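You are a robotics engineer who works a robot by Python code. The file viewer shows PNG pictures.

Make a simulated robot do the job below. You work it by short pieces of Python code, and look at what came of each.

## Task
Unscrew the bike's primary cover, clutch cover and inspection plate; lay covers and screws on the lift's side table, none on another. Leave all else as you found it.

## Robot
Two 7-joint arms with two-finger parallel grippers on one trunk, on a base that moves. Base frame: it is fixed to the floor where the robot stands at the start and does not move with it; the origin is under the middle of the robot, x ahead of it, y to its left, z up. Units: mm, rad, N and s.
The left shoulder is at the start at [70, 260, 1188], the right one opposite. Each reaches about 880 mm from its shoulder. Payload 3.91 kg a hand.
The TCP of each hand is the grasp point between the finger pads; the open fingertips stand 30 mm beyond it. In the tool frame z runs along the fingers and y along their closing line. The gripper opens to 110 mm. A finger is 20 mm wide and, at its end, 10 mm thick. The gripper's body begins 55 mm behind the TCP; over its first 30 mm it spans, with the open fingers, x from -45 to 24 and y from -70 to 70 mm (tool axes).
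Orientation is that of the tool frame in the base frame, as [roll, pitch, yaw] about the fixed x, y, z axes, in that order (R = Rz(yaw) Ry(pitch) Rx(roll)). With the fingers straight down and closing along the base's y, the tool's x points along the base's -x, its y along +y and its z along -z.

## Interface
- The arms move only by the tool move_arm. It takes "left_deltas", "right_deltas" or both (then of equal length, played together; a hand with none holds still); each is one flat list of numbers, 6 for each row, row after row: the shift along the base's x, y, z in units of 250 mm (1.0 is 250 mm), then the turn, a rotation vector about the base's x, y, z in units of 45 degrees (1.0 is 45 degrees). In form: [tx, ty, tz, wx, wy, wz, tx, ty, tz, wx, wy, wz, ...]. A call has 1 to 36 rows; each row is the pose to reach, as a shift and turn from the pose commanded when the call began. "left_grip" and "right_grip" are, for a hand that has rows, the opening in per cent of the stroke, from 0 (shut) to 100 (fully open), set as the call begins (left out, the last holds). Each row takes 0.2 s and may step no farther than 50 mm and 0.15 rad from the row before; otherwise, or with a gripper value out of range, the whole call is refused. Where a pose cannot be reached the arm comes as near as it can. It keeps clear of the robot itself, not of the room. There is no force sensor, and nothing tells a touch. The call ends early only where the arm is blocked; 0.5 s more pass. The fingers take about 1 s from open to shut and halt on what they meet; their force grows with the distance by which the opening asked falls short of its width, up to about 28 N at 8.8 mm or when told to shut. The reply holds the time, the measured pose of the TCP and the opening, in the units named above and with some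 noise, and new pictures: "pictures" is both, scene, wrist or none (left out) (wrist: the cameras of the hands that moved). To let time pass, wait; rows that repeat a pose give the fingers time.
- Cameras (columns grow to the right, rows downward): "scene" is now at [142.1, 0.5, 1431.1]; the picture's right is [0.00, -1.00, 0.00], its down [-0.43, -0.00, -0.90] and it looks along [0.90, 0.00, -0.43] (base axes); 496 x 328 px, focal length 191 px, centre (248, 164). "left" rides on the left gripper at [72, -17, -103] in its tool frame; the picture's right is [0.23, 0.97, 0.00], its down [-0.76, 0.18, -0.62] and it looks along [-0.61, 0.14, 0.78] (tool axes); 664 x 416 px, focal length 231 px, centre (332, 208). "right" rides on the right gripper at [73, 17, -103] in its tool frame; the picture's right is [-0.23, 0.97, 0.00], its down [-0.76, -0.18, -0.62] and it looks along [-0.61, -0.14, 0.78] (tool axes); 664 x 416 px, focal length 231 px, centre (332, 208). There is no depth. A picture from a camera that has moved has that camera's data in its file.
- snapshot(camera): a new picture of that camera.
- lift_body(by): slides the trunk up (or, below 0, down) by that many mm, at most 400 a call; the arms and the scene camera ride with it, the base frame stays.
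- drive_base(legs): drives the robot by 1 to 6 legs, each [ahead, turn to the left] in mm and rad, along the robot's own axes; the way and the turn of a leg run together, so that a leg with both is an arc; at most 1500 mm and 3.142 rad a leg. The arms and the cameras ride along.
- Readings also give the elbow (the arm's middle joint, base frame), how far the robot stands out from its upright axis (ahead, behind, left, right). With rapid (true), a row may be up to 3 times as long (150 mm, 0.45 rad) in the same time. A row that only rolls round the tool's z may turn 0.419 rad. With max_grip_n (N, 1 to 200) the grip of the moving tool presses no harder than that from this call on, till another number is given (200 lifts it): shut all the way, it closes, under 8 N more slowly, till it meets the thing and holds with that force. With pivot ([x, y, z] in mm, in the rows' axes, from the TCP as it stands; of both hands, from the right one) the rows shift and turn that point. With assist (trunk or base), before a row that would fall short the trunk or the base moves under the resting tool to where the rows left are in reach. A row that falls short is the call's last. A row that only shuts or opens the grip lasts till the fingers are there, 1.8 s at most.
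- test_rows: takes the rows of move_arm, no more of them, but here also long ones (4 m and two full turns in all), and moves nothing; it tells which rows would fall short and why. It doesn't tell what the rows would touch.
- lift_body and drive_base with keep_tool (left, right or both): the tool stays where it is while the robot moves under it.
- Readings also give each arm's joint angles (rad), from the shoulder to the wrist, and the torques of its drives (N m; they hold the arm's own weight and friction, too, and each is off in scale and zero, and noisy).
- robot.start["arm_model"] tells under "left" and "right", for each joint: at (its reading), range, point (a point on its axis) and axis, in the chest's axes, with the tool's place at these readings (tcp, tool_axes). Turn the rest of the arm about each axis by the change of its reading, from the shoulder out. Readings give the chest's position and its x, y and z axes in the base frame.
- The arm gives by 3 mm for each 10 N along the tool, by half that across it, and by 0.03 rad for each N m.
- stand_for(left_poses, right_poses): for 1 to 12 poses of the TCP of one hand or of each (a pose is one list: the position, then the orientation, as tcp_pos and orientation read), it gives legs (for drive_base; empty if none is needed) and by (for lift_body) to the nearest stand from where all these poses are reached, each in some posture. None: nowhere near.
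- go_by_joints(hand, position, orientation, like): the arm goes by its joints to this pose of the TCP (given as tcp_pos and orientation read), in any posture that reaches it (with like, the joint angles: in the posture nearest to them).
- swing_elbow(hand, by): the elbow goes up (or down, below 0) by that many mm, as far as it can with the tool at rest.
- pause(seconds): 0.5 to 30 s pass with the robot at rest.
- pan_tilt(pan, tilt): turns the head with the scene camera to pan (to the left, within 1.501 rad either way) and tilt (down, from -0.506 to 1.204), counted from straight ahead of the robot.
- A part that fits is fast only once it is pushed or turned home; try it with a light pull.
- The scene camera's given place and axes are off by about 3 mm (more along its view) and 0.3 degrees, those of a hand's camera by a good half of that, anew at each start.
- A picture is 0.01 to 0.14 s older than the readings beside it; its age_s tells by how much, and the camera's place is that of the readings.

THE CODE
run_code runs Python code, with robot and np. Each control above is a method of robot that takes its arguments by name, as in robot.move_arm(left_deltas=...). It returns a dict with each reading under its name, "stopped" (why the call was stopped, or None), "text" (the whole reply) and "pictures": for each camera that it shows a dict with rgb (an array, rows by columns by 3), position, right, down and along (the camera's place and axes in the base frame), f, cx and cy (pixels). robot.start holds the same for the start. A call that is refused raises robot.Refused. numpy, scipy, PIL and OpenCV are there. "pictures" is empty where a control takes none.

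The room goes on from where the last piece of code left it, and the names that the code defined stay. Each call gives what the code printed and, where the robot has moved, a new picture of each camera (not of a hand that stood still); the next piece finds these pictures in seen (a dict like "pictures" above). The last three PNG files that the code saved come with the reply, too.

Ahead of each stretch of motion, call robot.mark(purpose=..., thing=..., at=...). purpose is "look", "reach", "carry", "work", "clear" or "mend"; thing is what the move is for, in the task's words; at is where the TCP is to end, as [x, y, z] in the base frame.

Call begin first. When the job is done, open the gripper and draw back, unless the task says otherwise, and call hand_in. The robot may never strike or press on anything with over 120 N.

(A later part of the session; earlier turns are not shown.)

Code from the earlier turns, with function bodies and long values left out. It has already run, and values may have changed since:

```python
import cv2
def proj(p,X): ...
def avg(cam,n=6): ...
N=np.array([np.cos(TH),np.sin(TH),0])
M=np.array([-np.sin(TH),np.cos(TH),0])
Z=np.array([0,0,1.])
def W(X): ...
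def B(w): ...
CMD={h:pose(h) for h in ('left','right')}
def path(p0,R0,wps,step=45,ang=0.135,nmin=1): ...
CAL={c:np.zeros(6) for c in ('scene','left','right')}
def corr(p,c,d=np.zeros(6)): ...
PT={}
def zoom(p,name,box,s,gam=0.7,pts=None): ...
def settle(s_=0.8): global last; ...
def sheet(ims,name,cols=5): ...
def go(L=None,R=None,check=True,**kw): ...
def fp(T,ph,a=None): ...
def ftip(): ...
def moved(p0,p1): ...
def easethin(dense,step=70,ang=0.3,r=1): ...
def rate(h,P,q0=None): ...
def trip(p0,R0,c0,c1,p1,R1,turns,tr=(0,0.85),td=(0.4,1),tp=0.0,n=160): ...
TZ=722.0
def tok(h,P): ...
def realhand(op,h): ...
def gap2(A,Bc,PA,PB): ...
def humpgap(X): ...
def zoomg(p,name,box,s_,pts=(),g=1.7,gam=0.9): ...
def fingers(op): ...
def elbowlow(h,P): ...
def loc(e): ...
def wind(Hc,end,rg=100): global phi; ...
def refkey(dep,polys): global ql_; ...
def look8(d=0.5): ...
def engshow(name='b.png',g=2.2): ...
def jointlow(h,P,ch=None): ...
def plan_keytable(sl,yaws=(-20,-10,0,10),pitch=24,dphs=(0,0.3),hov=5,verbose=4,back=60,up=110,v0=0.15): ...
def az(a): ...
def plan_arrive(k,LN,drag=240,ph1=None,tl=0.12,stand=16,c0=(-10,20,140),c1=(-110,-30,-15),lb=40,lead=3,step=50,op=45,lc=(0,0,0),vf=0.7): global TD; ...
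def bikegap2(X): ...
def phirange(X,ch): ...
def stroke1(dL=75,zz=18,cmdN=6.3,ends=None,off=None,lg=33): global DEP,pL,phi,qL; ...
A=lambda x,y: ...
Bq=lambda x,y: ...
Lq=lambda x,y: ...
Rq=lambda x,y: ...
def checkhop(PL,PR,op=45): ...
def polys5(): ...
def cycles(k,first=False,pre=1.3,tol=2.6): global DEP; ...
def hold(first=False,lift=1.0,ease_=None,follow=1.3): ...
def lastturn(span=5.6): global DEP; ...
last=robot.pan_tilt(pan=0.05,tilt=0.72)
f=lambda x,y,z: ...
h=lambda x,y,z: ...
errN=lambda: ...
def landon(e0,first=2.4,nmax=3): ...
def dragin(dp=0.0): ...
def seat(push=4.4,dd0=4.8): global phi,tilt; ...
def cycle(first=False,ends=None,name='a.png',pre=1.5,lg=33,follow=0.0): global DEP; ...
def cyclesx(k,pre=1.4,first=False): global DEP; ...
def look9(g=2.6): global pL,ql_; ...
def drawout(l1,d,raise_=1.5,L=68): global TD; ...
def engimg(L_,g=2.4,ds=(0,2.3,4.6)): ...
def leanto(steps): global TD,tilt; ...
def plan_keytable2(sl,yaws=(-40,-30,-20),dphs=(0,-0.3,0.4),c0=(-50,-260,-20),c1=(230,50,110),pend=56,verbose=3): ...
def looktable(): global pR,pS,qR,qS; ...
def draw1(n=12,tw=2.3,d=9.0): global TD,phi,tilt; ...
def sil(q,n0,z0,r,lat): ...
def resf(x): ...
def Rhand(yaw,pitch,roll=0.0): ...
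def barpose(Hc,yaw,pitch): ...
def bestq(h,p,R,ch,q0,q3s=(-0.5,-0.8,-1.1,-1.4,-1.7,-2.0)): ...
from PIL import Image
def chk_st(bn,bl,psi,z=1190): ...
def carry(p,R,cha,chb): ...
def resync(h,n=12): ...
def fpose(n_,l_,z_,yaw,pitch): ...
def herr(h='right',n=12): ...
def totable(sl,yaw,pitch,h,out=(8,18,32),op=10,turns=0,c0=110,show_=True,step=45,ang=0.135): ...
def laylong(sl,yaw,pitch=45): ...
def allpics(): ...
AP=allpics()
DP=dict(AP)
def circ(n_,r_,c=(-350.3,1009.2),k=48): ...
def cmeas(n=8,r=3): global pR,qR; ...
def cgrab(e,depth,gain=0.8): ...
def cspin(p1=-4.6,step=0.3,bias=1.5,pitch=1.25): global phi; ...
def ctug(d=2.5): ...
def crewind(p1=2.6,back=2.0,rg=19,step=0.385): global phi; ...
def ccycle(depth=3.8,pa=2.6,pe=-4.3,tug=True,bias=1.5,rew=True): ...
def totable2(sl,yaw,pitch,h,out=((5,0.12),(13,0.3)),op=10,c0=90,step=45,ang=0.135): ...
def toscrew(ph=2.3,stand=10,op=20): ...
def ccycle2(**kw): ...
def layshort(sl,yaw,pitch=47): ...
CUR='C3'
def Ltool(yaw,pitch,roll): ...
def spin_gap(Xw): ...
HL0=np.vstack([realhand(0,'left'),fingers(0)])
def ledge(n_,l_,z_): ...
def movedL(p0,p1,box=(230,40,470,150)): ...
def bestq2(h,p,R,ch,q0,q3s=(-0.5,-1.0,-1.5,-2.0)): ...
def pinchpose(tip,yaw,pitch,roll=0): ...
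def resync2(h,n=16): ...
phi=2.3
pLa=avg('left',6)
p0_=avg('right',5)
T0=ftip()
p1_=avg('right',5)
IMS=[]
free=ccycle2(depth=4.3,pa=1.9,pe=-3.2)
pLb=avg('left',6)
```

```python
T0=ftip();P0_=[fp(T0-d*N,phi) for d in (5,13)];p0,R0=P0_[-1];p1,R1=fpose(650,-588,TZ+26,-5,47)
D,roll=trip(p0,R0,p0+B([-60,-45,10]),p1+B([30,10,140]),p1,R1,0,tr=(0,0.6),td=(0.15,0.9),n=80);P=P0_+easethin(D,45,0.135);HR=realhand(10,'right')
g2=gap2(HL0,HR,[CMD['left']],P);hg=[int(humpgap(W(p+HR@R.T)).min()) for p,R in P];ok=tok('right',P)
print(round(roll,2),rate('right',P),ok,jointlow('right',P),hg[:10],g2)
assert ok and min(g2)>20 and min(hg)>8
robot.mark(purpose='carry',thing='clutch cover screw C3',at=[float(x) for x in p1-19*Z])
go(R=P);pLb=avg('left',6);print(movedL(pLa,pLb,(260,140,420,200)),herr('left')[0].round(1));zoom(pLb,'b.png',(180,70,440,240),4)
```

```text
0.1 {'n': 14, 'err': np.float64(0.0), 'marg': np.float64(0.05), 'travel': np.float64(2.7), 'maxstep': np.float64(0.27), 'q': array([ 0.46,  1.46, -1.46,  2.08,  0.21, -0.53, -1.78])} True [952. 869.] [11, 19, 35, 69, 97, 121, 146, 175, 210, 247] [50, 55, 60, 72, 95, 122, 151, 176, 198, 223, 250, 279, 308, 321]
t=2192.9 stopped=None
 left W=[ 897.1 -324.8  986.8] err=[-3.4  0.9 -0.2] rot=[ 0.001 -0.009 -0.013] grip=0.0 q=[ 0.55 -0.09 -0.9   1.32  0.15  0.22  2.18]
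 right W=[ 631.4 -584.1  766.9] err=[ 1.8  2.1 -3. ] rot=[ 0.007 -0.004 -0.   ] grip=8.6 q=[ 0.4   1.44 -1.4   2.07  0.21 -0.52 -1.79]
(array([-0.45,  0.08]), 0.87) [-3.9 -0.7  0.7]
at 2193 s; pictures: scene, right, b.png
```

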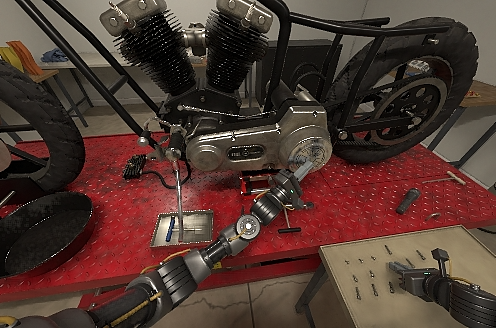

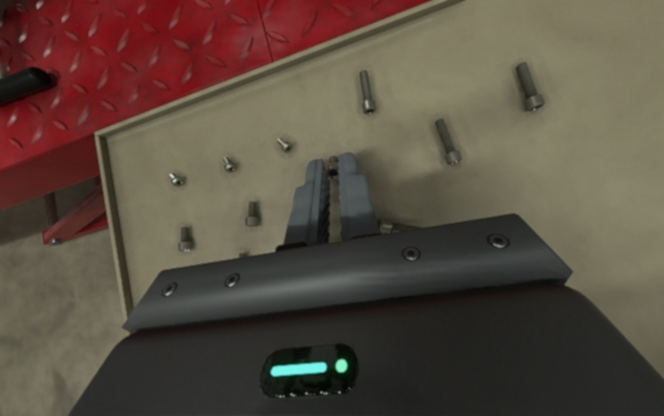

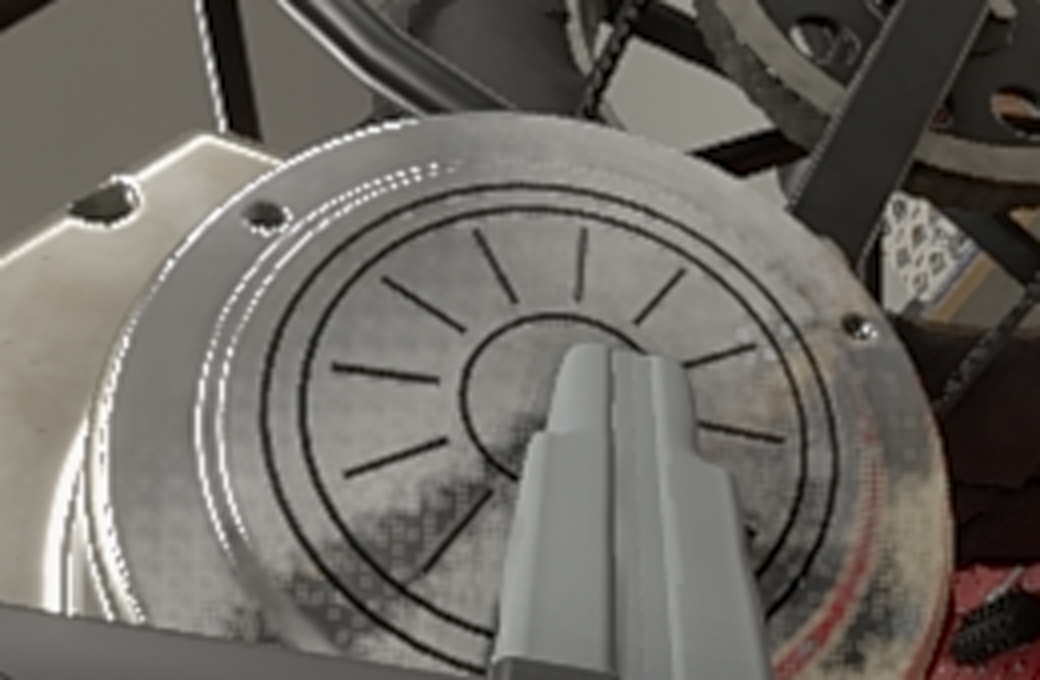

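```python
ims=layshort((650,-588),-5)
p0,R0=CMD['right'];HR=np.vstack([realhand(33,'right'),fingers(33)]);res=[]
for yaw,pitch in ((75,12),(72,15),(70,20),(78,10)):
    p1,R1=pinchpose([922,-465,995],yaw,pitch)
    D,roll=trip(p0,R0,p0+B([0,0,150]),p1-B([70,90,0]),p1,R1,0,tr=(0.1,0.9),td=(0.12,0.9),n=80);P=easethin(D,45,0.135)
    Pin=[pinchpose([927,-436,988],yaw,pitch)]
    print(yaw,pitch,round(roll,2),rate('right',P+Pin),tok('right',P+Pin),jointlow('right',P),[int(humpgap(W(p+HR@R.T)).min()) for p,R in P][-5:],min(gap2(HL0,HR,[CMD['left']],P)));res.append(P)
sheet(ims,'a.png',2)
```

```text
[ 1.5 -1.9  1.3] 8.6 [3.31, 12.4, 1.62, 2.44, 1.03, 0.09, 0.24]
75 12 -0.82 {'n': 16, 'err': np.float64(0.0), 'marg': np.float64(0.34), 'travel': np.float64(3.8), 'maxstep': np.float64(0.21), 'q': array([ 1.37,  0.74, -1.53,  0.91, -0.72,  1.22, -2.44])} True [1129.  872.] [124, 97, 65, 31, 16] 99
72 15 -0.81 {'n': 16, 'err': np.float64(0.0), 'marg': np.float64(0.33), 'travel': np.float64(3.6), 'maxstep': np.float64(0.21), 'q': array([ 1.35,  0.79, -1.44,  1.01, -0.77,  1.08, -2.42])} True [1128.  871.] [124, 100, 68, 34, 20] 98
70 20 -0.82 {'n': 15, 'err': np.float64(0.0), 'marg': np.float64(0.33), 'travel': np.float64(3.6), 'maxstep': np.float64(0.22), 'q': array([ 1.36,  0.81, -1.38,  1.07, -0.87,  0.94, -2.43])} True [1129.  872.] [129, 105, 72, 37, 22] 96
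78 10 -0.84 {'n': 17, 'err': np.float64(0.0), 'marg': np.float64(0.34), 'travel': np.float64(4.1), 'maxstep': np.float64(0.21), 'q': array([ 1.39,  0.69, -1.62,  0.81, -0.68,  1.36, -2.45])} True [1128.  871.] [116, 89, 59, 26, 11] 101
at 2195 s; pictures: scene, right, a.png
```

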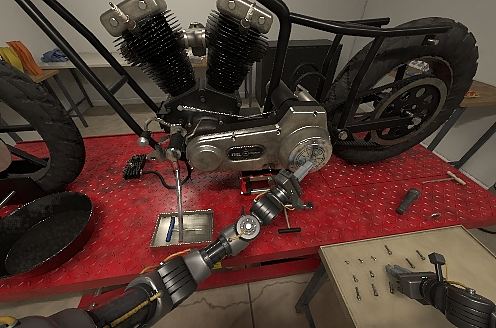

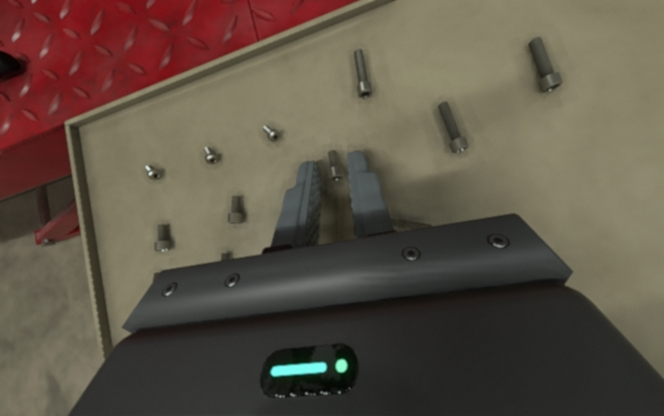

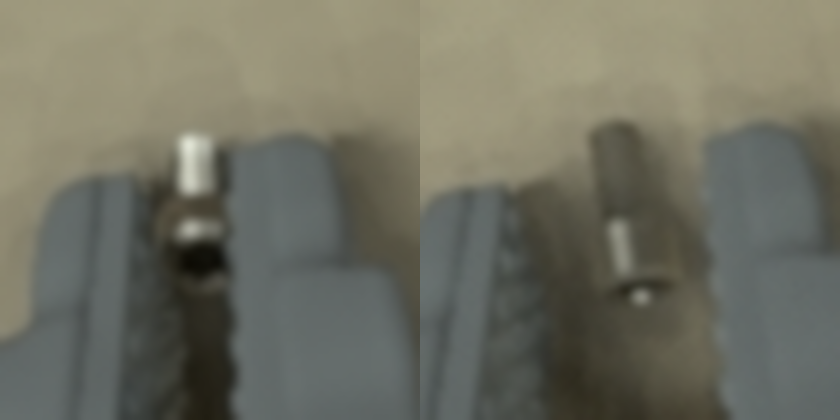

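```python
robot.mark(purpose='reach',thing='clutch cover',at=[float(x) for x in pinchpose([927,-436,988],75,12)[0]])
go(R=res[0],rg=24)
e,pR=herr();qR=corr(pR,CAL['right']);print(e.round(1));zoom(pR,'a.png',(250,20,470,200),6,pts=list(proj(qR,circ(927.5,75,k=24))));pRa=pR
pLb=avg('left',6);print(movedL(pLa,pLb,(260,140,420,200)),herr('left')[0].round(1))
```

```text
t=2199.2 stopped=None
 left W=[ 897.1 -324.7  986.8] err=[-3.4  1.  -0.2] rot=[ 0.001 -0.008 -0.013] grip=0.0 q=[ 0.55 -0.09 -0.9   1.32  0.15  0.22  2.18]
 right W=[ 914.1 -492.5  999. ] err=[-0.3  0.8 -2.2] rot=[-0.002  0.009  0.005] grip=26.6 q=[ 1.42  0.72 -1.62  0.77 -0.82  1.35 -2.55]
[ 1.3  0.3 -1.6]
(array([-0.38,  0.12]), 0.86) [-3.9 -0.6  0.7]
at 2199 s; pictures: scene, right, a.png
```

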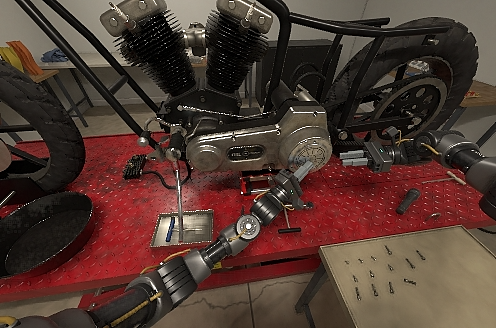

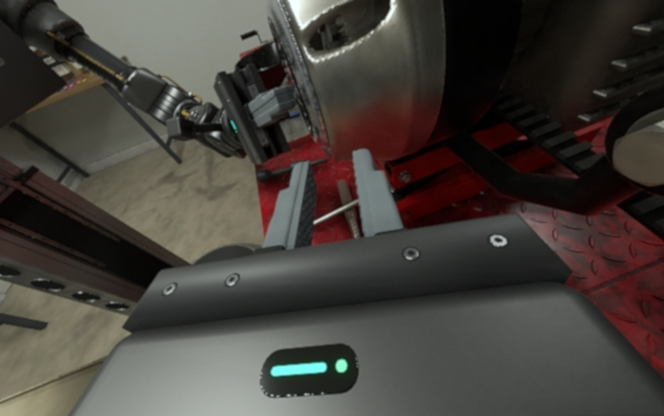

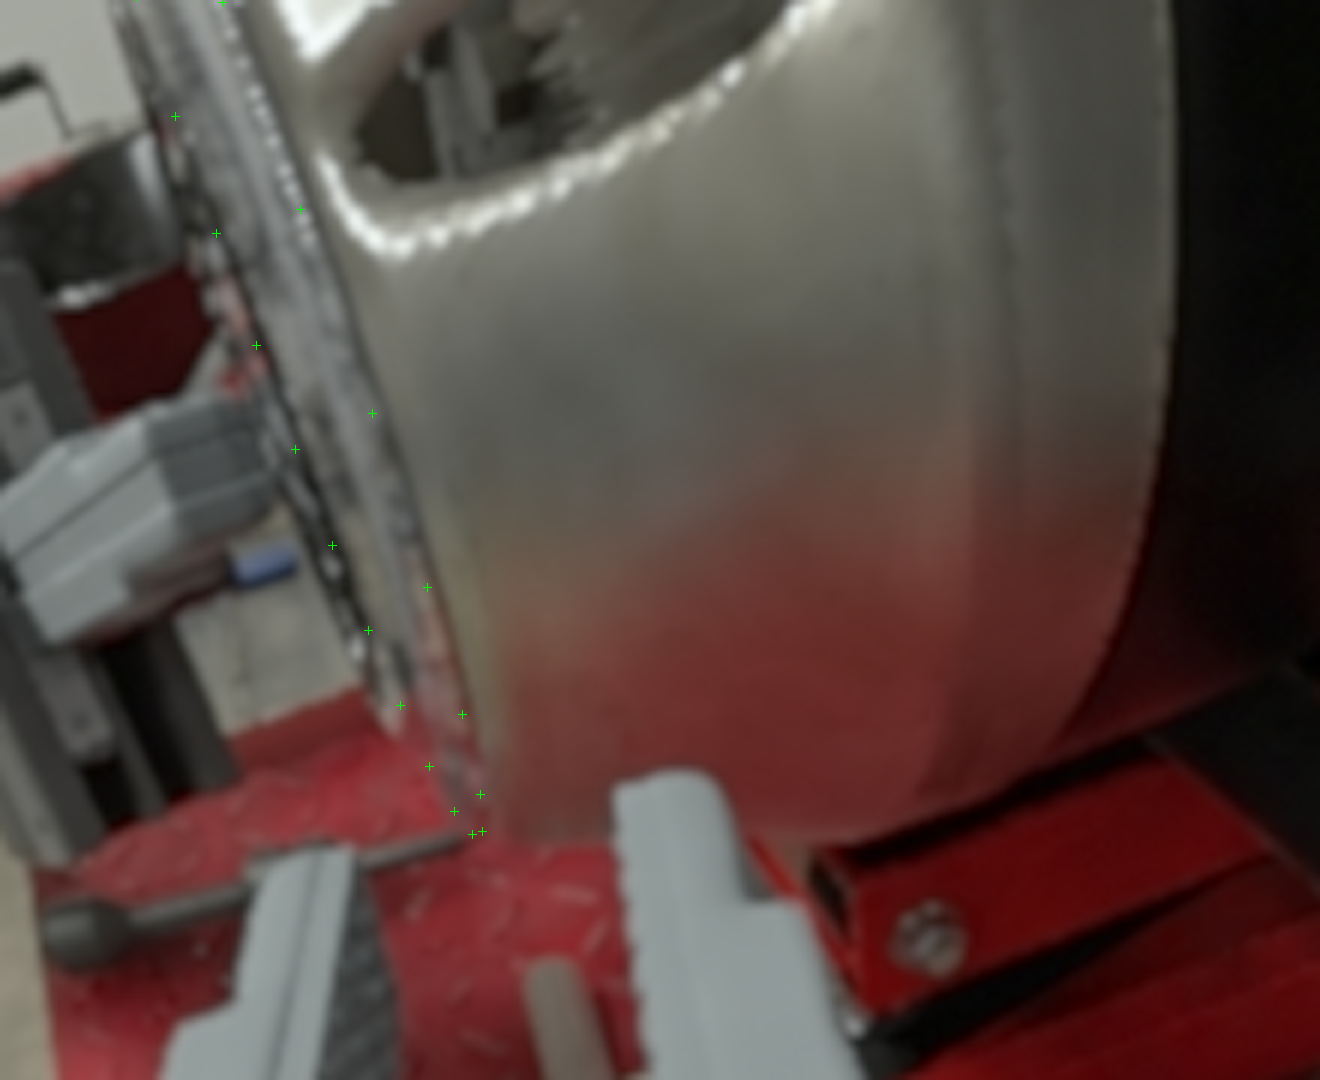

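```python
robot.mark(purpose='work',thing='clutch cover',at=[float(x) for x in ledge(923.5,-375,977)[0]])
go(L=[ledge(923.3,-347,995.5),ledge(923.2,-349,994),ledge(923.2,-351,992.5)],quiet=True)
e,pLc=herr('left');print(movedL(pLb,pLc,(260,115,420,200)),e.round(1),last['left_joint torques'])
sheet([zoomg(p_,None,(180,70,440,240),3,g=1.0) for p_ in (pLb,pLc)],'b.png',2)
pR=avg('right',8);sheet([zoomg(p_,None,(250,20,370,180),6,g=1.1) for p_ in (pRa,pR)],'a.png',2)
```

```text
(array([-1.17, -0.54]), 0.5) [-3.8 -0.5  1.9] [17.78, -6.49, 6.79, 5.36, 2.12, 0.2, 0.03]
at 2200 s; pictures: scene, left, b.png, a.png
```

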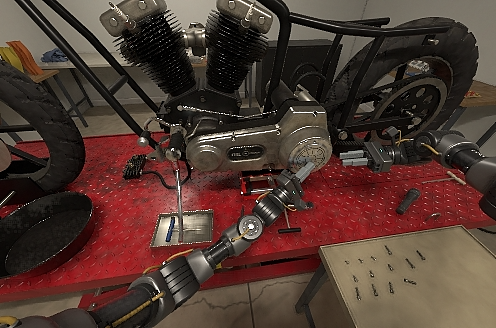

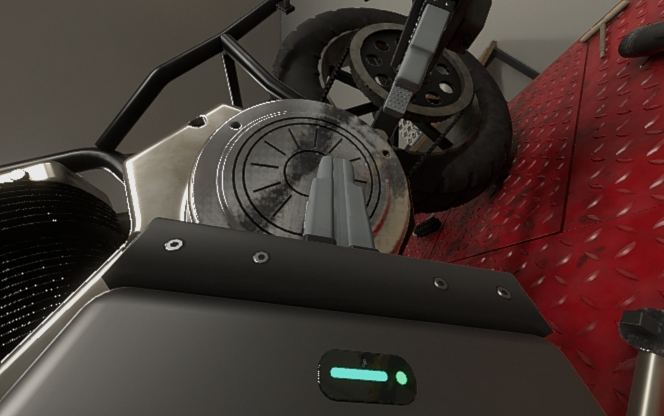

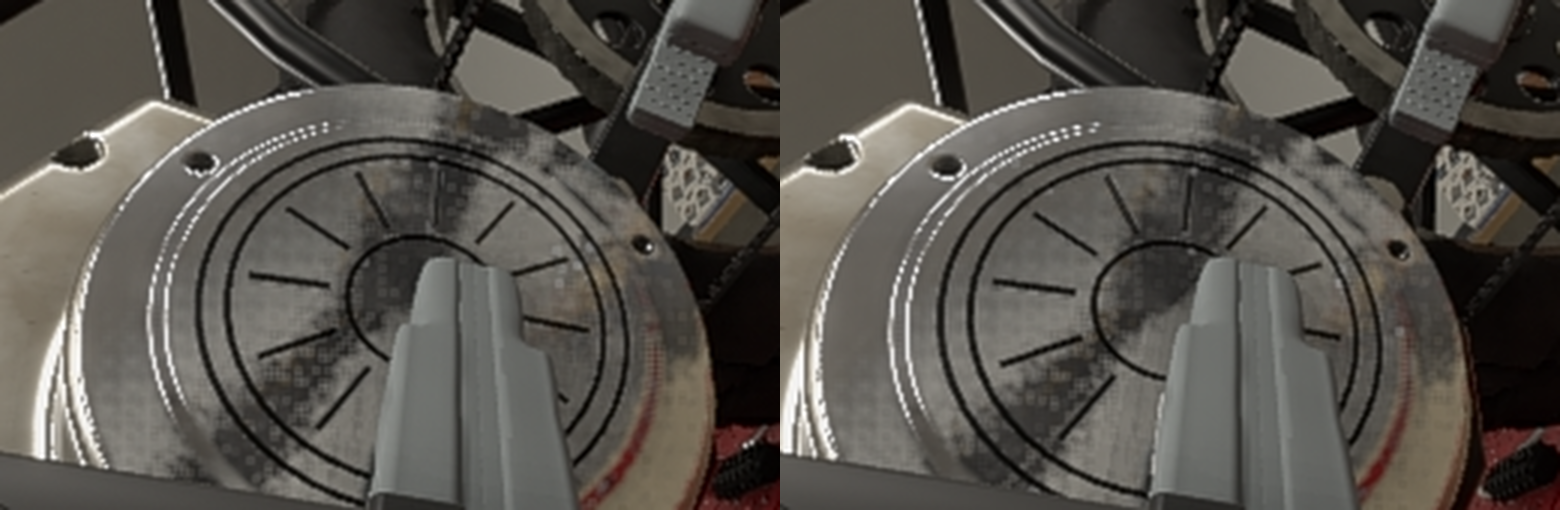

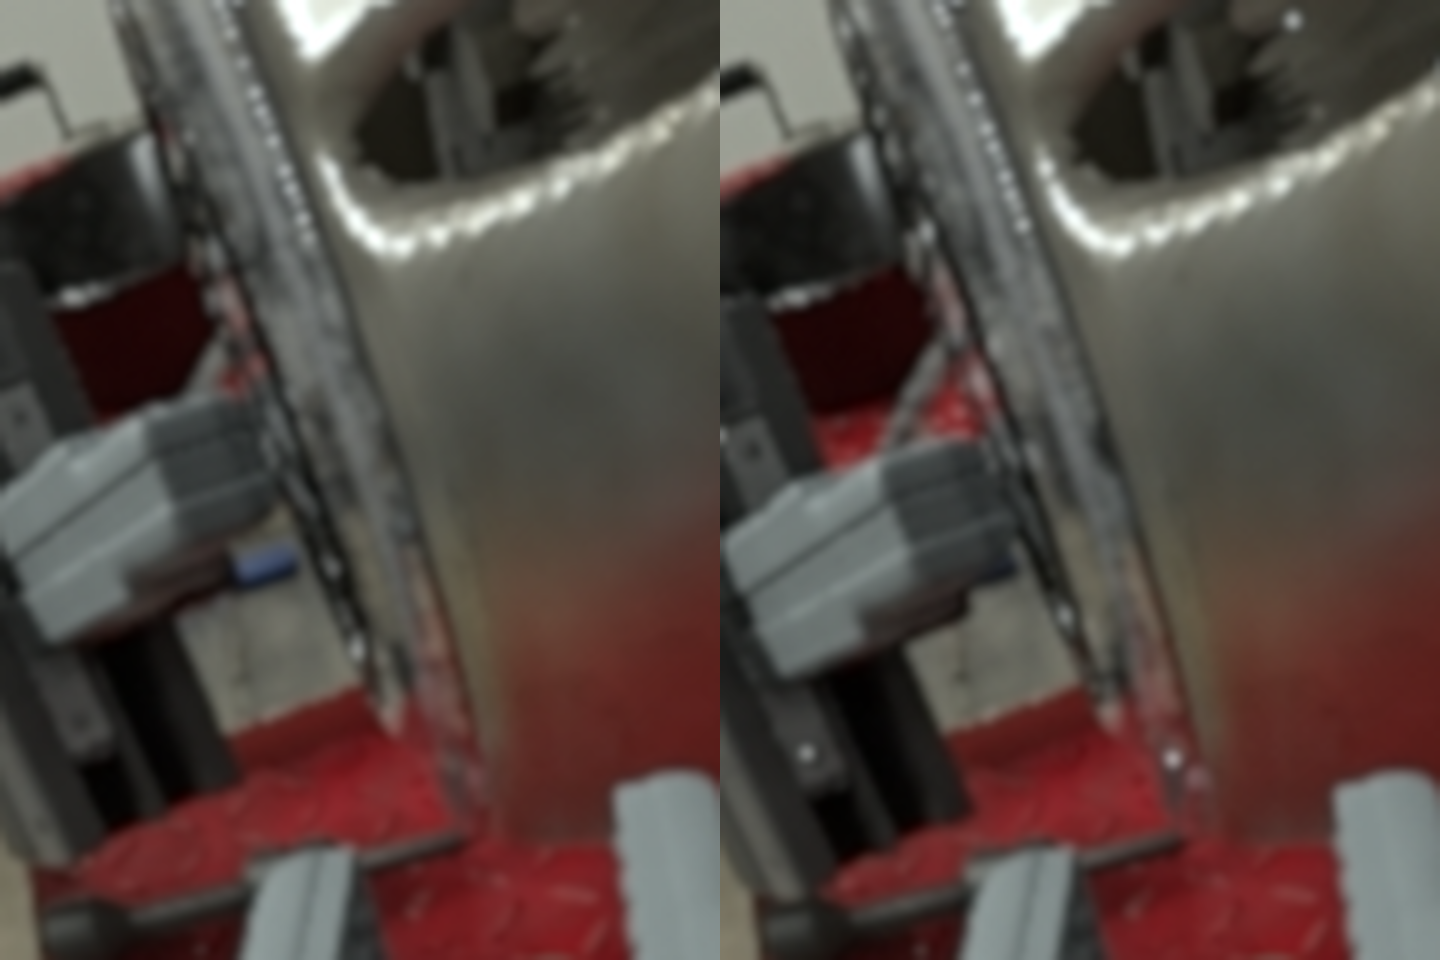

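```python
HR0=np.vstack([realhand(0,'right'),fingers(0)]);HR1=np.vstack([realhand(26,'right'),fingers(26)])
def conegap(X):
    r_=np.hypot(X[:,1]+349.6,X[:,2]-1009);n=X[:,0];rc=np.where(n<927,75,78+np.clip(n-928,0,50)*0.40)
    return np.where(n<920,np.hypot(np.maximum(r_-75,0),920-n),np.minimum(r_-rc,np.where(n>960,976-n+np.maximum(-450-X[:,1],0)+np.maximum(905-X[:,2],0),99)))
for yaw,pitch in ((66,0),(62,0),(66,-5)):
    P=path(*CMD['right'],[pinchpose([916,-450,950],yaw+3,5),pinchpose([917,-410,918],yaw,pitch),pinchpose([924,-343,915],yaw,pitch)],step=30)
    print(yaw,pitch,rate('right',P),tok('right',P),[int(conegap(W(p+HR0@R.T)).min()) for p,R in P],gap2(HL0,HR0,[CMD['left']],P));res.append(P)
```

```text
66 0 {'n': 7, 'err': np.float64(0.0), 'marg': np.float64(0.44), 'travel': np.float64(1.2), 'maxstep': np.float64(0.2), 'q': array([ 0.84,  0.67, -0.92,  1.17, -0.66,  0.84, -2.48])} True [33, 35, 27, 25, 14, 6, 3] [89, 86, 76, 73, 61, 48, 38]
62 0 {'n': 7, 'err': np.float64(0.0), 'marg': np.float64(0.48), 'travel': np.float64(1.4), 'maxstep': np.float64(0.29), 'q': array([ 0.78,  0.7 , -0.9 ,  1.27, -0.55,  0.75, -2.4 ])} True [32, 34, 27, 25, 14, 6, 4] [89, 86, 75, 73, 61, 48, 38]
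66 -5 {'n': 7, 'err': np.float64(0.0), 'marg': np.float64(0.44), 'travel': np.float64(1.2), 'maxstep': np.float64(0.2), 'q': array([ 0.81,  0.64, -0.88,  1.11, -0.66,  0.92, -2.52])} True [33, 35, 28, 26, 14, 6, 4] [89, 86, 76, 74, 61, 49, 38]
at 2200 s; pictures: scene
```

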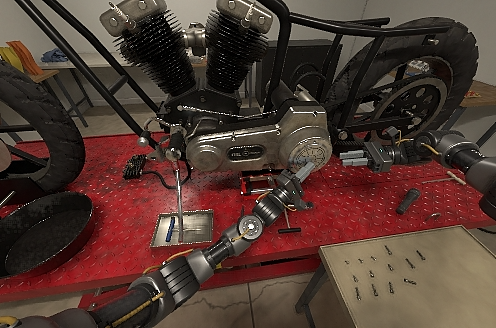

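```python
P=path(*CMD['right'],[pinchpose([916,-450,950],69,5),pinchpose([917,-410,916],66,0),pinchpose([921,-360,913],66,0)],step=30)+[pinchpose([929,-335,913],66,0)]
print([int(conegap(W(p+HR0@R.T)).min()) for p,R in P],gap2(HL0,HR0,[CMD['left']],P))
robot.mark(purpose='reach',thing='clutch cover',at=[float(x) for x in P[-1][0]])
go(R=P,rg=0,quiet=True);e,pRa=herr();print(e.round(1))
pLa=avg('left',6);ims=[zoomg(pRa,None,(200,0,440,200),3,g=1.1)]
robot.mark(purpose='clear',thing='clutch cover',at=[float(x) for x in ledge(917,-351,993)[0]])
for n_ in (921.5,920.0,918.8):
    go(L=[ledge(n_,-351,993.3)],quiet=True);e,pb=herr('left',8);pr=avg('right',4);m=movedL(pRa,pr,(220,10,400,130));print(n_,movedL(pLa,pb,(260,115,420,200)),e.round(1),last['left_joint torques'],'disc in right cam',m)
    if np.linalg.norm(m[0])>1.5 or m[1]<0.7: break
ims.append(zoomg(pr,None,(200,0,440,200),3,g=1.1));sheet(ims,'a.png',2);sheet([zoomg(p_,None,(180,70,440,240),3,g=1.0) for p_ in (pLa,pb)],'b.png',2)
```

```text
[33, 35, 28, 27, 15, 8, 4] [89, 86, 76, 75, 61, 47, 35]
[ 2.3 -1.  -1.1]
921.5 (array([ 1.19, -0.01]), 0.95) [-2.5  0.7  1.2] [17.11, -6.54, 5.77, 6.51, 1.52, 0.39, 0.01] disc in right cam (array([-0.62,  0.09]), 0.93)
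920.0 (array([ 1.39, -0.29]), 0.95) [-1.2  0.1  1.1] [16.67, -7.14, 4.87, 6.88, 1.14, 0.57, 0.01] disc in right cam (array([-0.81,  0.09]), 0.9)
918.8 (array([ 1.8 , -1.24]), 0.94) [-0.   0.7  0.7] [16.17, -8.4, 4.0, 6.67, 0.87, 0.84, 0.0] disc in right cam (array([-1.16,  0.01]), 0.88)
at 2204 s; pictures: scene, right, a.png, b.png
```

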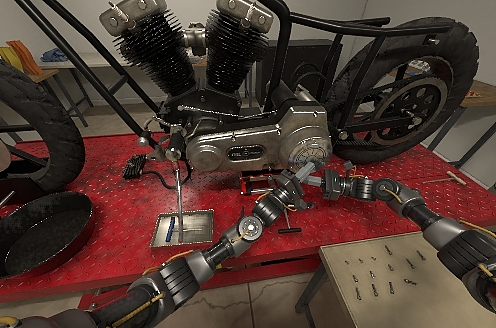

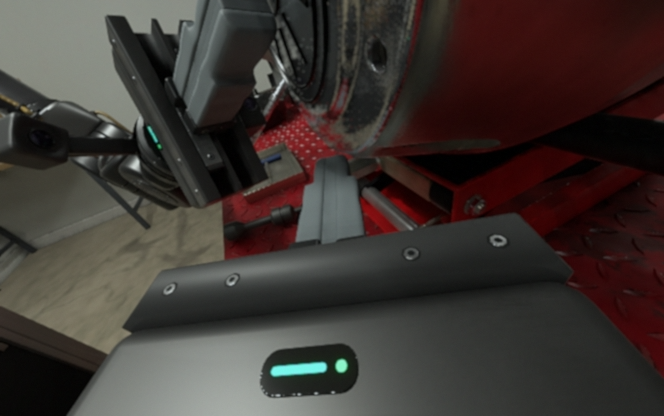

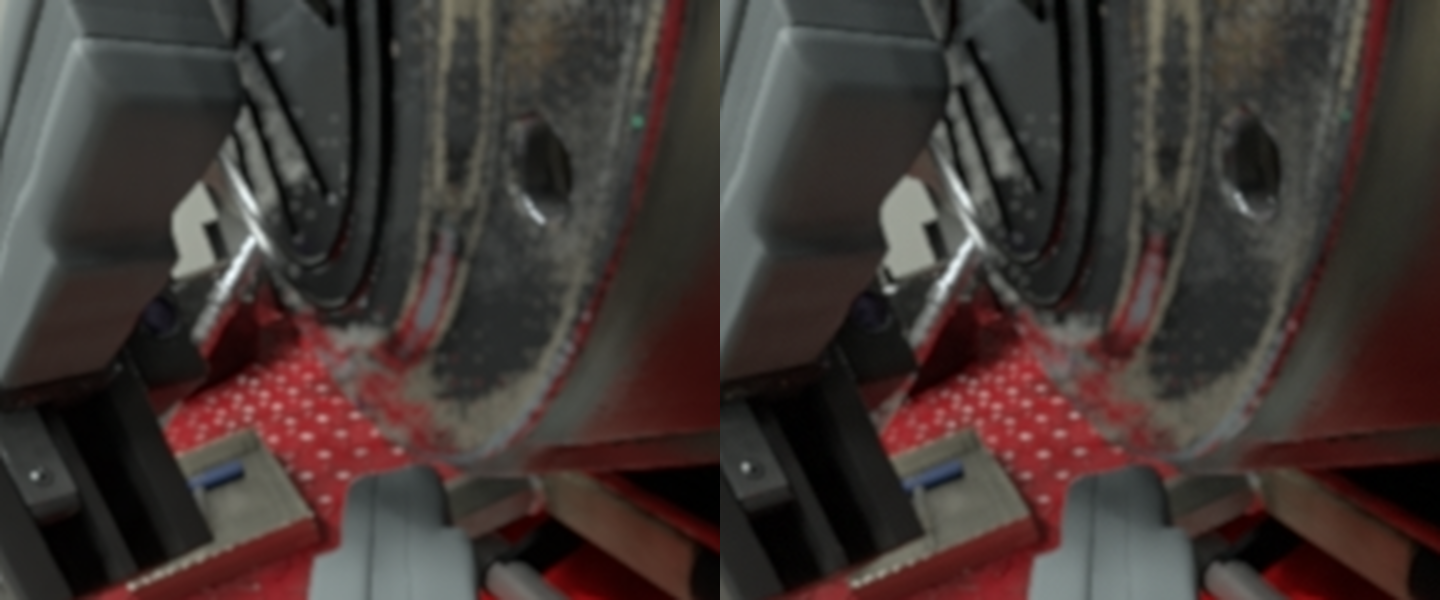

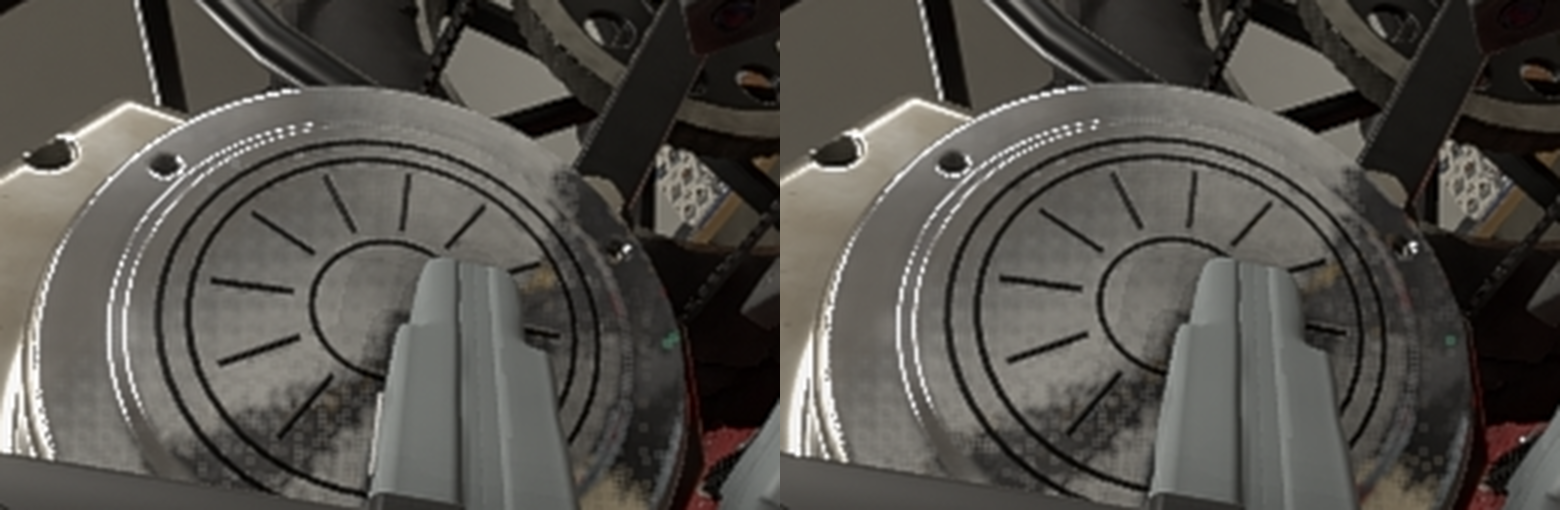

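```python
go(L=[ledge(917.2,-351,993.3),ledge(915.5,-351,993.3)],quiet=True);settle(0.6);e,pb=herr('left',8);pr=avg('right',8);print(movedL(pLa,pb,(260,115,420,200)),e.round(1),movedL(pRa,pr,(300,10,430,150)))
sheet([zoomg(p_,None,(230,0,450,180),4,g=1.3) for p_ in (pRa,pr)],'a.png',2)
```

```text
Traceback (most recent call last):
  File "code711", line 1, in <module>
    go(L=[ledge(917.2,-351,993.3),ledge(915.5,-351,993.3)],quiet=True);settle(0.6);e,pb=herr('left',8);pr=avg('right',8);print(movedL(pLa,pb,(260,115,420,200)),e.round(1),movedL(pRa,pr,(300,10,430,150)))
                                                                                                                                                                           ~~~~~~^^^^^^^^^^^^^^^^^^^^^^^^^
  File "code696", line 3, in movedL
    Wm=np.eye(2,3,dtype=np.float32);cc,Wm=cv2.findTransformECC(a,b,Wm,cv2.MOTION_AFFINE,(3,60,1e-5),m,3);c=np.array([335,150.]);return (Wm[:,:2]@c+Wm[:,2]-c).round(2),round(cc,2)
                                          ~~~~~~~~~~~~~~~~~~~~^^^^^^^^^^^^^^^^^^^^^^^^^^^^^^^^^^^^^^^^^^
cv2.error: OpenCV(4.12.0) /io/opencv/modules/video/src/ecc.cpp:589: error: (-7:Iterations do not converge) The algorithm stopped before its convergence. The correlation is going to be minimized. Images may be uncorrelated or non-overlapped in function 'findTransformECC'
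at 2205 s; pictures: scene, left
```

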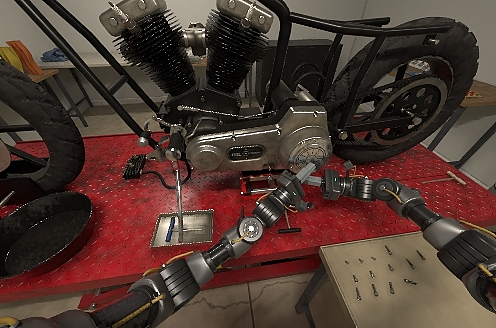

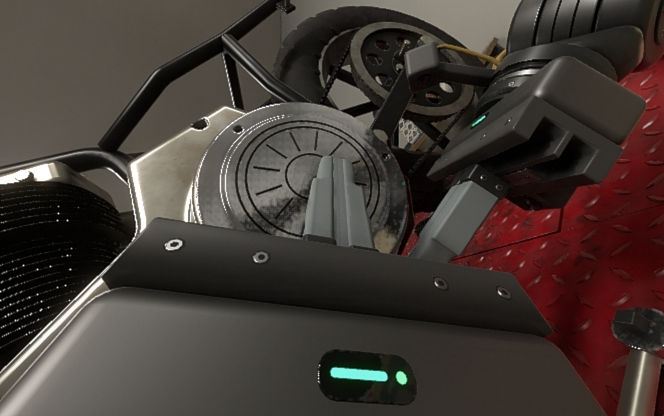

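```python
pr=avg('right',8);pb=avg('left',8)
sheet([zoomg(p_,None,(230,0,450,180),4,g=1.3) for p_ in (pRa,pr)],'a.png',2);sheet([zoomg(p_,None,(180,70,440,260),3,g=1.0) for p_ in (pLa,pb)],'b.png',2);Image.fromarray(pr['rgb'].astype(np.uint8)).save('c.png')
```

```text
at 2205 s; pictures: a.png, b.png, c.png
```

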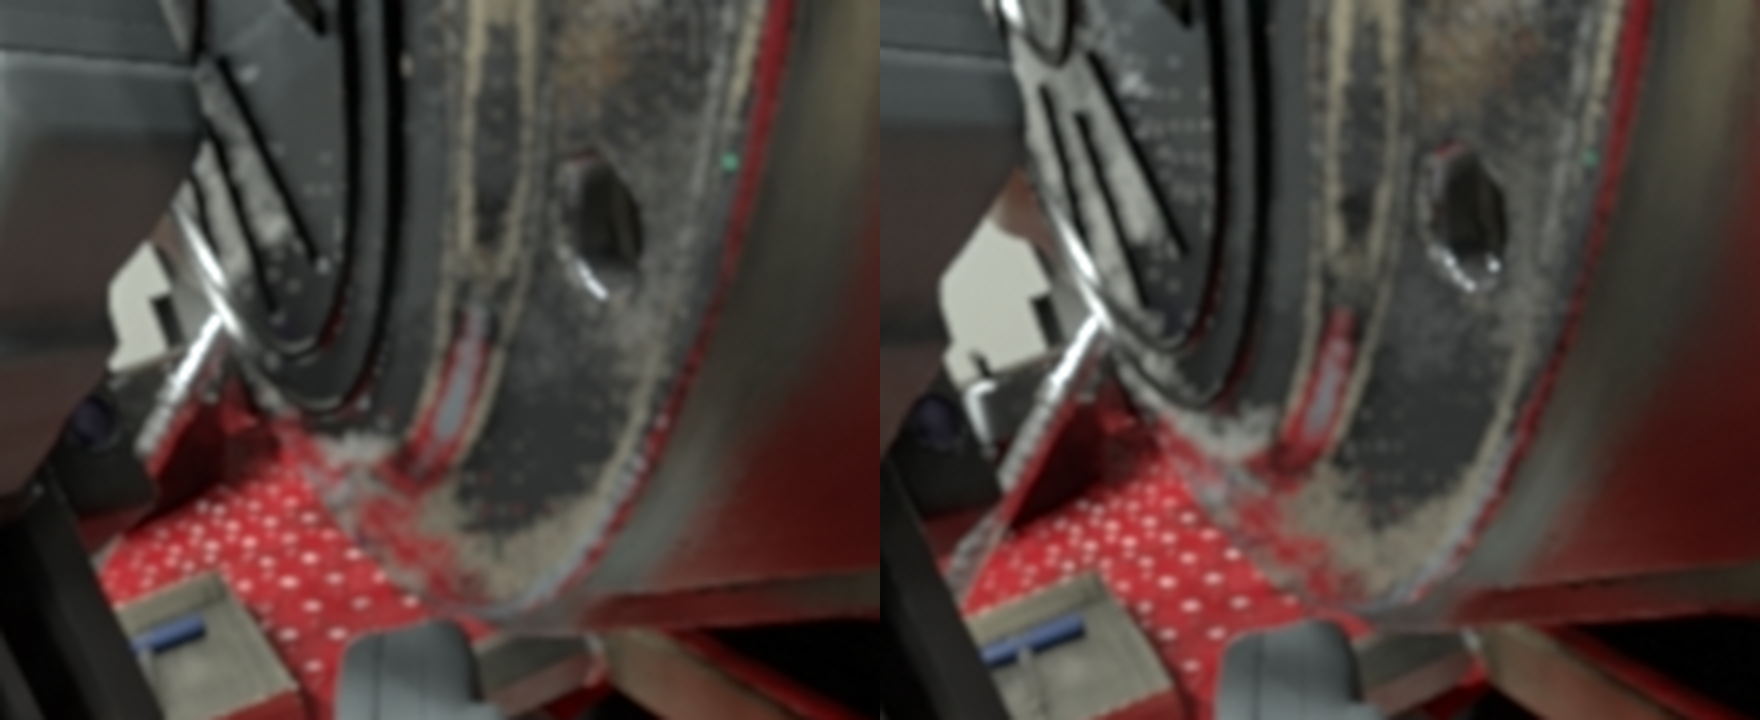

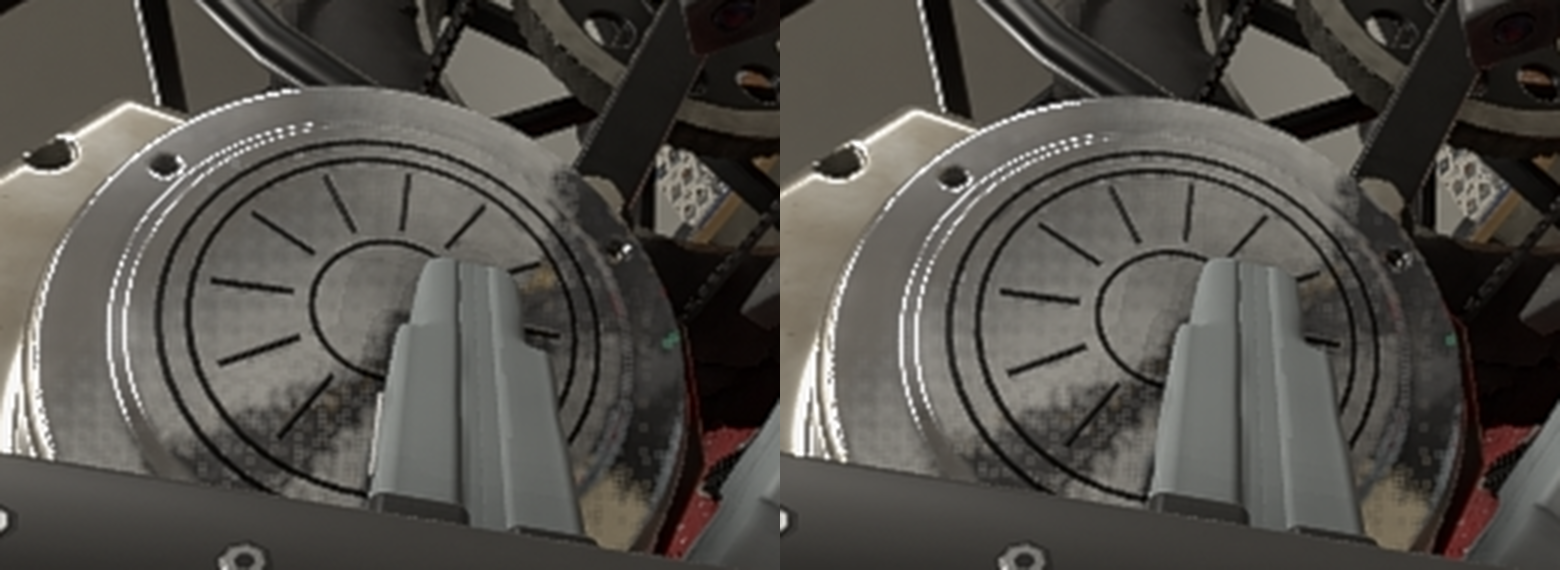

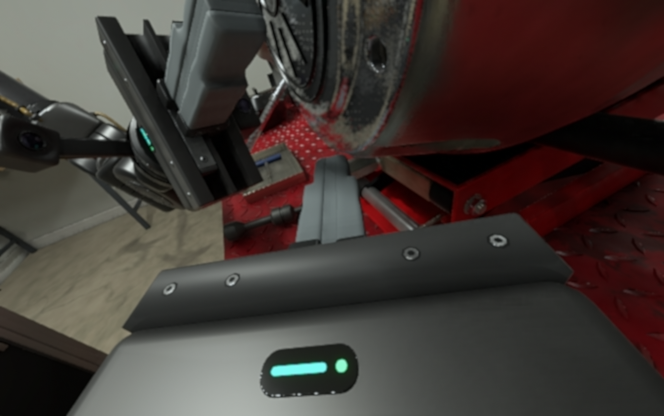

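```python
def rect(p,n_,box=(110,-480,1180,880),s_=2.5,g=1.2):
    la=np.arange(box[0],box[1],-1/s_);zz=np.arange(box[2],box[3],-1/s_);LA,ZZ=np.meshgrid(la,zz);X=n_*N+LA[...,None]*M+ZZ[...,None]*Z
    d=(X-p['position'])@p['along'];U=proj(p,X.reshape(-1,3)).reshape(*LA.shape,2).astype(np.float32);U[d<5]=-10
    im=cv2.remap(np.asarray(p['rgb'],np.float32),U[...,0]-0.5,U[...,1]-0.5,cv2.INTER_CUBIC);im=(255*np.clip(im/255*g,0,1)**0.8).astype(np.uint8).copy()
    for l in range(int(box[0]//50*50),int(box[1]),-50): x=int((box[0]-l)*s_);cv2.line(im,(x,0),(x,10),(0,255,0),1);cv2.putText(im,str(l),(x+2,22),0,0.45,(0,255,0),1)
    for z in range(int(box[2]//50*50),int(box[3]),-50):
        y=int((box[2]-z)*s_);cv2.putText(im,str(z),(2,y-2),0,0.45,(0,255,0),1)
        for l in range(int(box[0]//50*50),int(box[1]),-50): cv2.drawMarker(im,(int((box[0]-l)*s_),y),(0,255,0),cv2.MARKER_CROSS,7,1)
    return im
G=np.array([B([976,l,z]) for l,z in ((60,1004),(0,1070),(0,938),(-120,1083),(-120,925),(-240,1095),(-240,915),(-290,1150),(-410,1150),(-448,1010))]);sc=[]
for nm,p in AP:
    if p['rgb'].shape[1]!=664: continue
    d=(G-p['position'])@p['along'];U=proj(p,G);ok=(d>10)&(U[:,0]>3)&(U[:,0]<660)&(U[:,1]>3)&(U[:,1]<np.where((U[:,0]>110)&(U[:,0]<570),225,320))
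    sc.append((ok.sum(),ok[:3].sum(),-np.mean(np.linalg.norm(G-p['position'],axis=1)),nm,W(np.array(p['position'])).round()))
sc.sort(key=lambda t:(-t[0],-t[2]));[print(s) for s in sc[:5]]
sc2=sorted(sc,key=lambda t:(-t[1],np.linalg.norm(t[4]-[800,0,1004])));[print(s) for s in sc2[:6]]
Image.fromarray(rect(DP[sc[0][3]],978)).save('a.png');Image.fromarray(rect(DP[sc2[0][3]],978,box=(110,-240,1120,890),s_=4)).save('b.png')
```

```text
(np.int64(10), np.int64(3), np.float64(-478.2498467405734), 'ob/3/0', array([ 575., -333., 1151.]))
(np.int64(9), np.int64(3), np.float64(-316.7367409257223), 'LOG/22/qr', array([ 747.,  -59., 1092.]))
(np.int64(9), np.int64(3), np.float64(-317.2975863829853), 'pics/45/2', array([ 746.,  -59., 1090.]))
(np.int64(9), np.int64(3), np.float64(-318.58485064276954), 'LOG/21/qr', array([ 744.,  -60., 1091.]))
(np.int64(9), np.int64(3), np.float64(-319.58969038006484), 'pics/43/2', array([ 742.,  -60., 1092.]))
(np.int64(8), np.int64(3), np.float64(-318.35401596106226), 'pics/53/2', array([ 746.,  -54., 1088.]))
(np.int64(9), np.int64(3), np.float64(-317.2975863829853), 'pics/45/2', array([ 746.,  -59., 1090.]))
(np.int64(6), np.int64(3), np.float64(-369.7425805579311), 'LOG/266/ql', array([ 797.,  117., 1015.]))
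(np.int64(6), np.int64(3), np.float64(-369.7425805579311), 'LOG/267/ql', array([ 797.,  117., 1015.]))
(np.int64(6), np.int64(3), np.float64(-369.7425805579311), 'LOG/268/ql', array([ 797.,  117., 1015.]))
(np.int64(6), np.int64(3), np.float64(-369.7425805579311), 'LOG/269/ql', array([ 797.,  117., 1015.]))
at 2205 s; pictures: a.png, b.png
```

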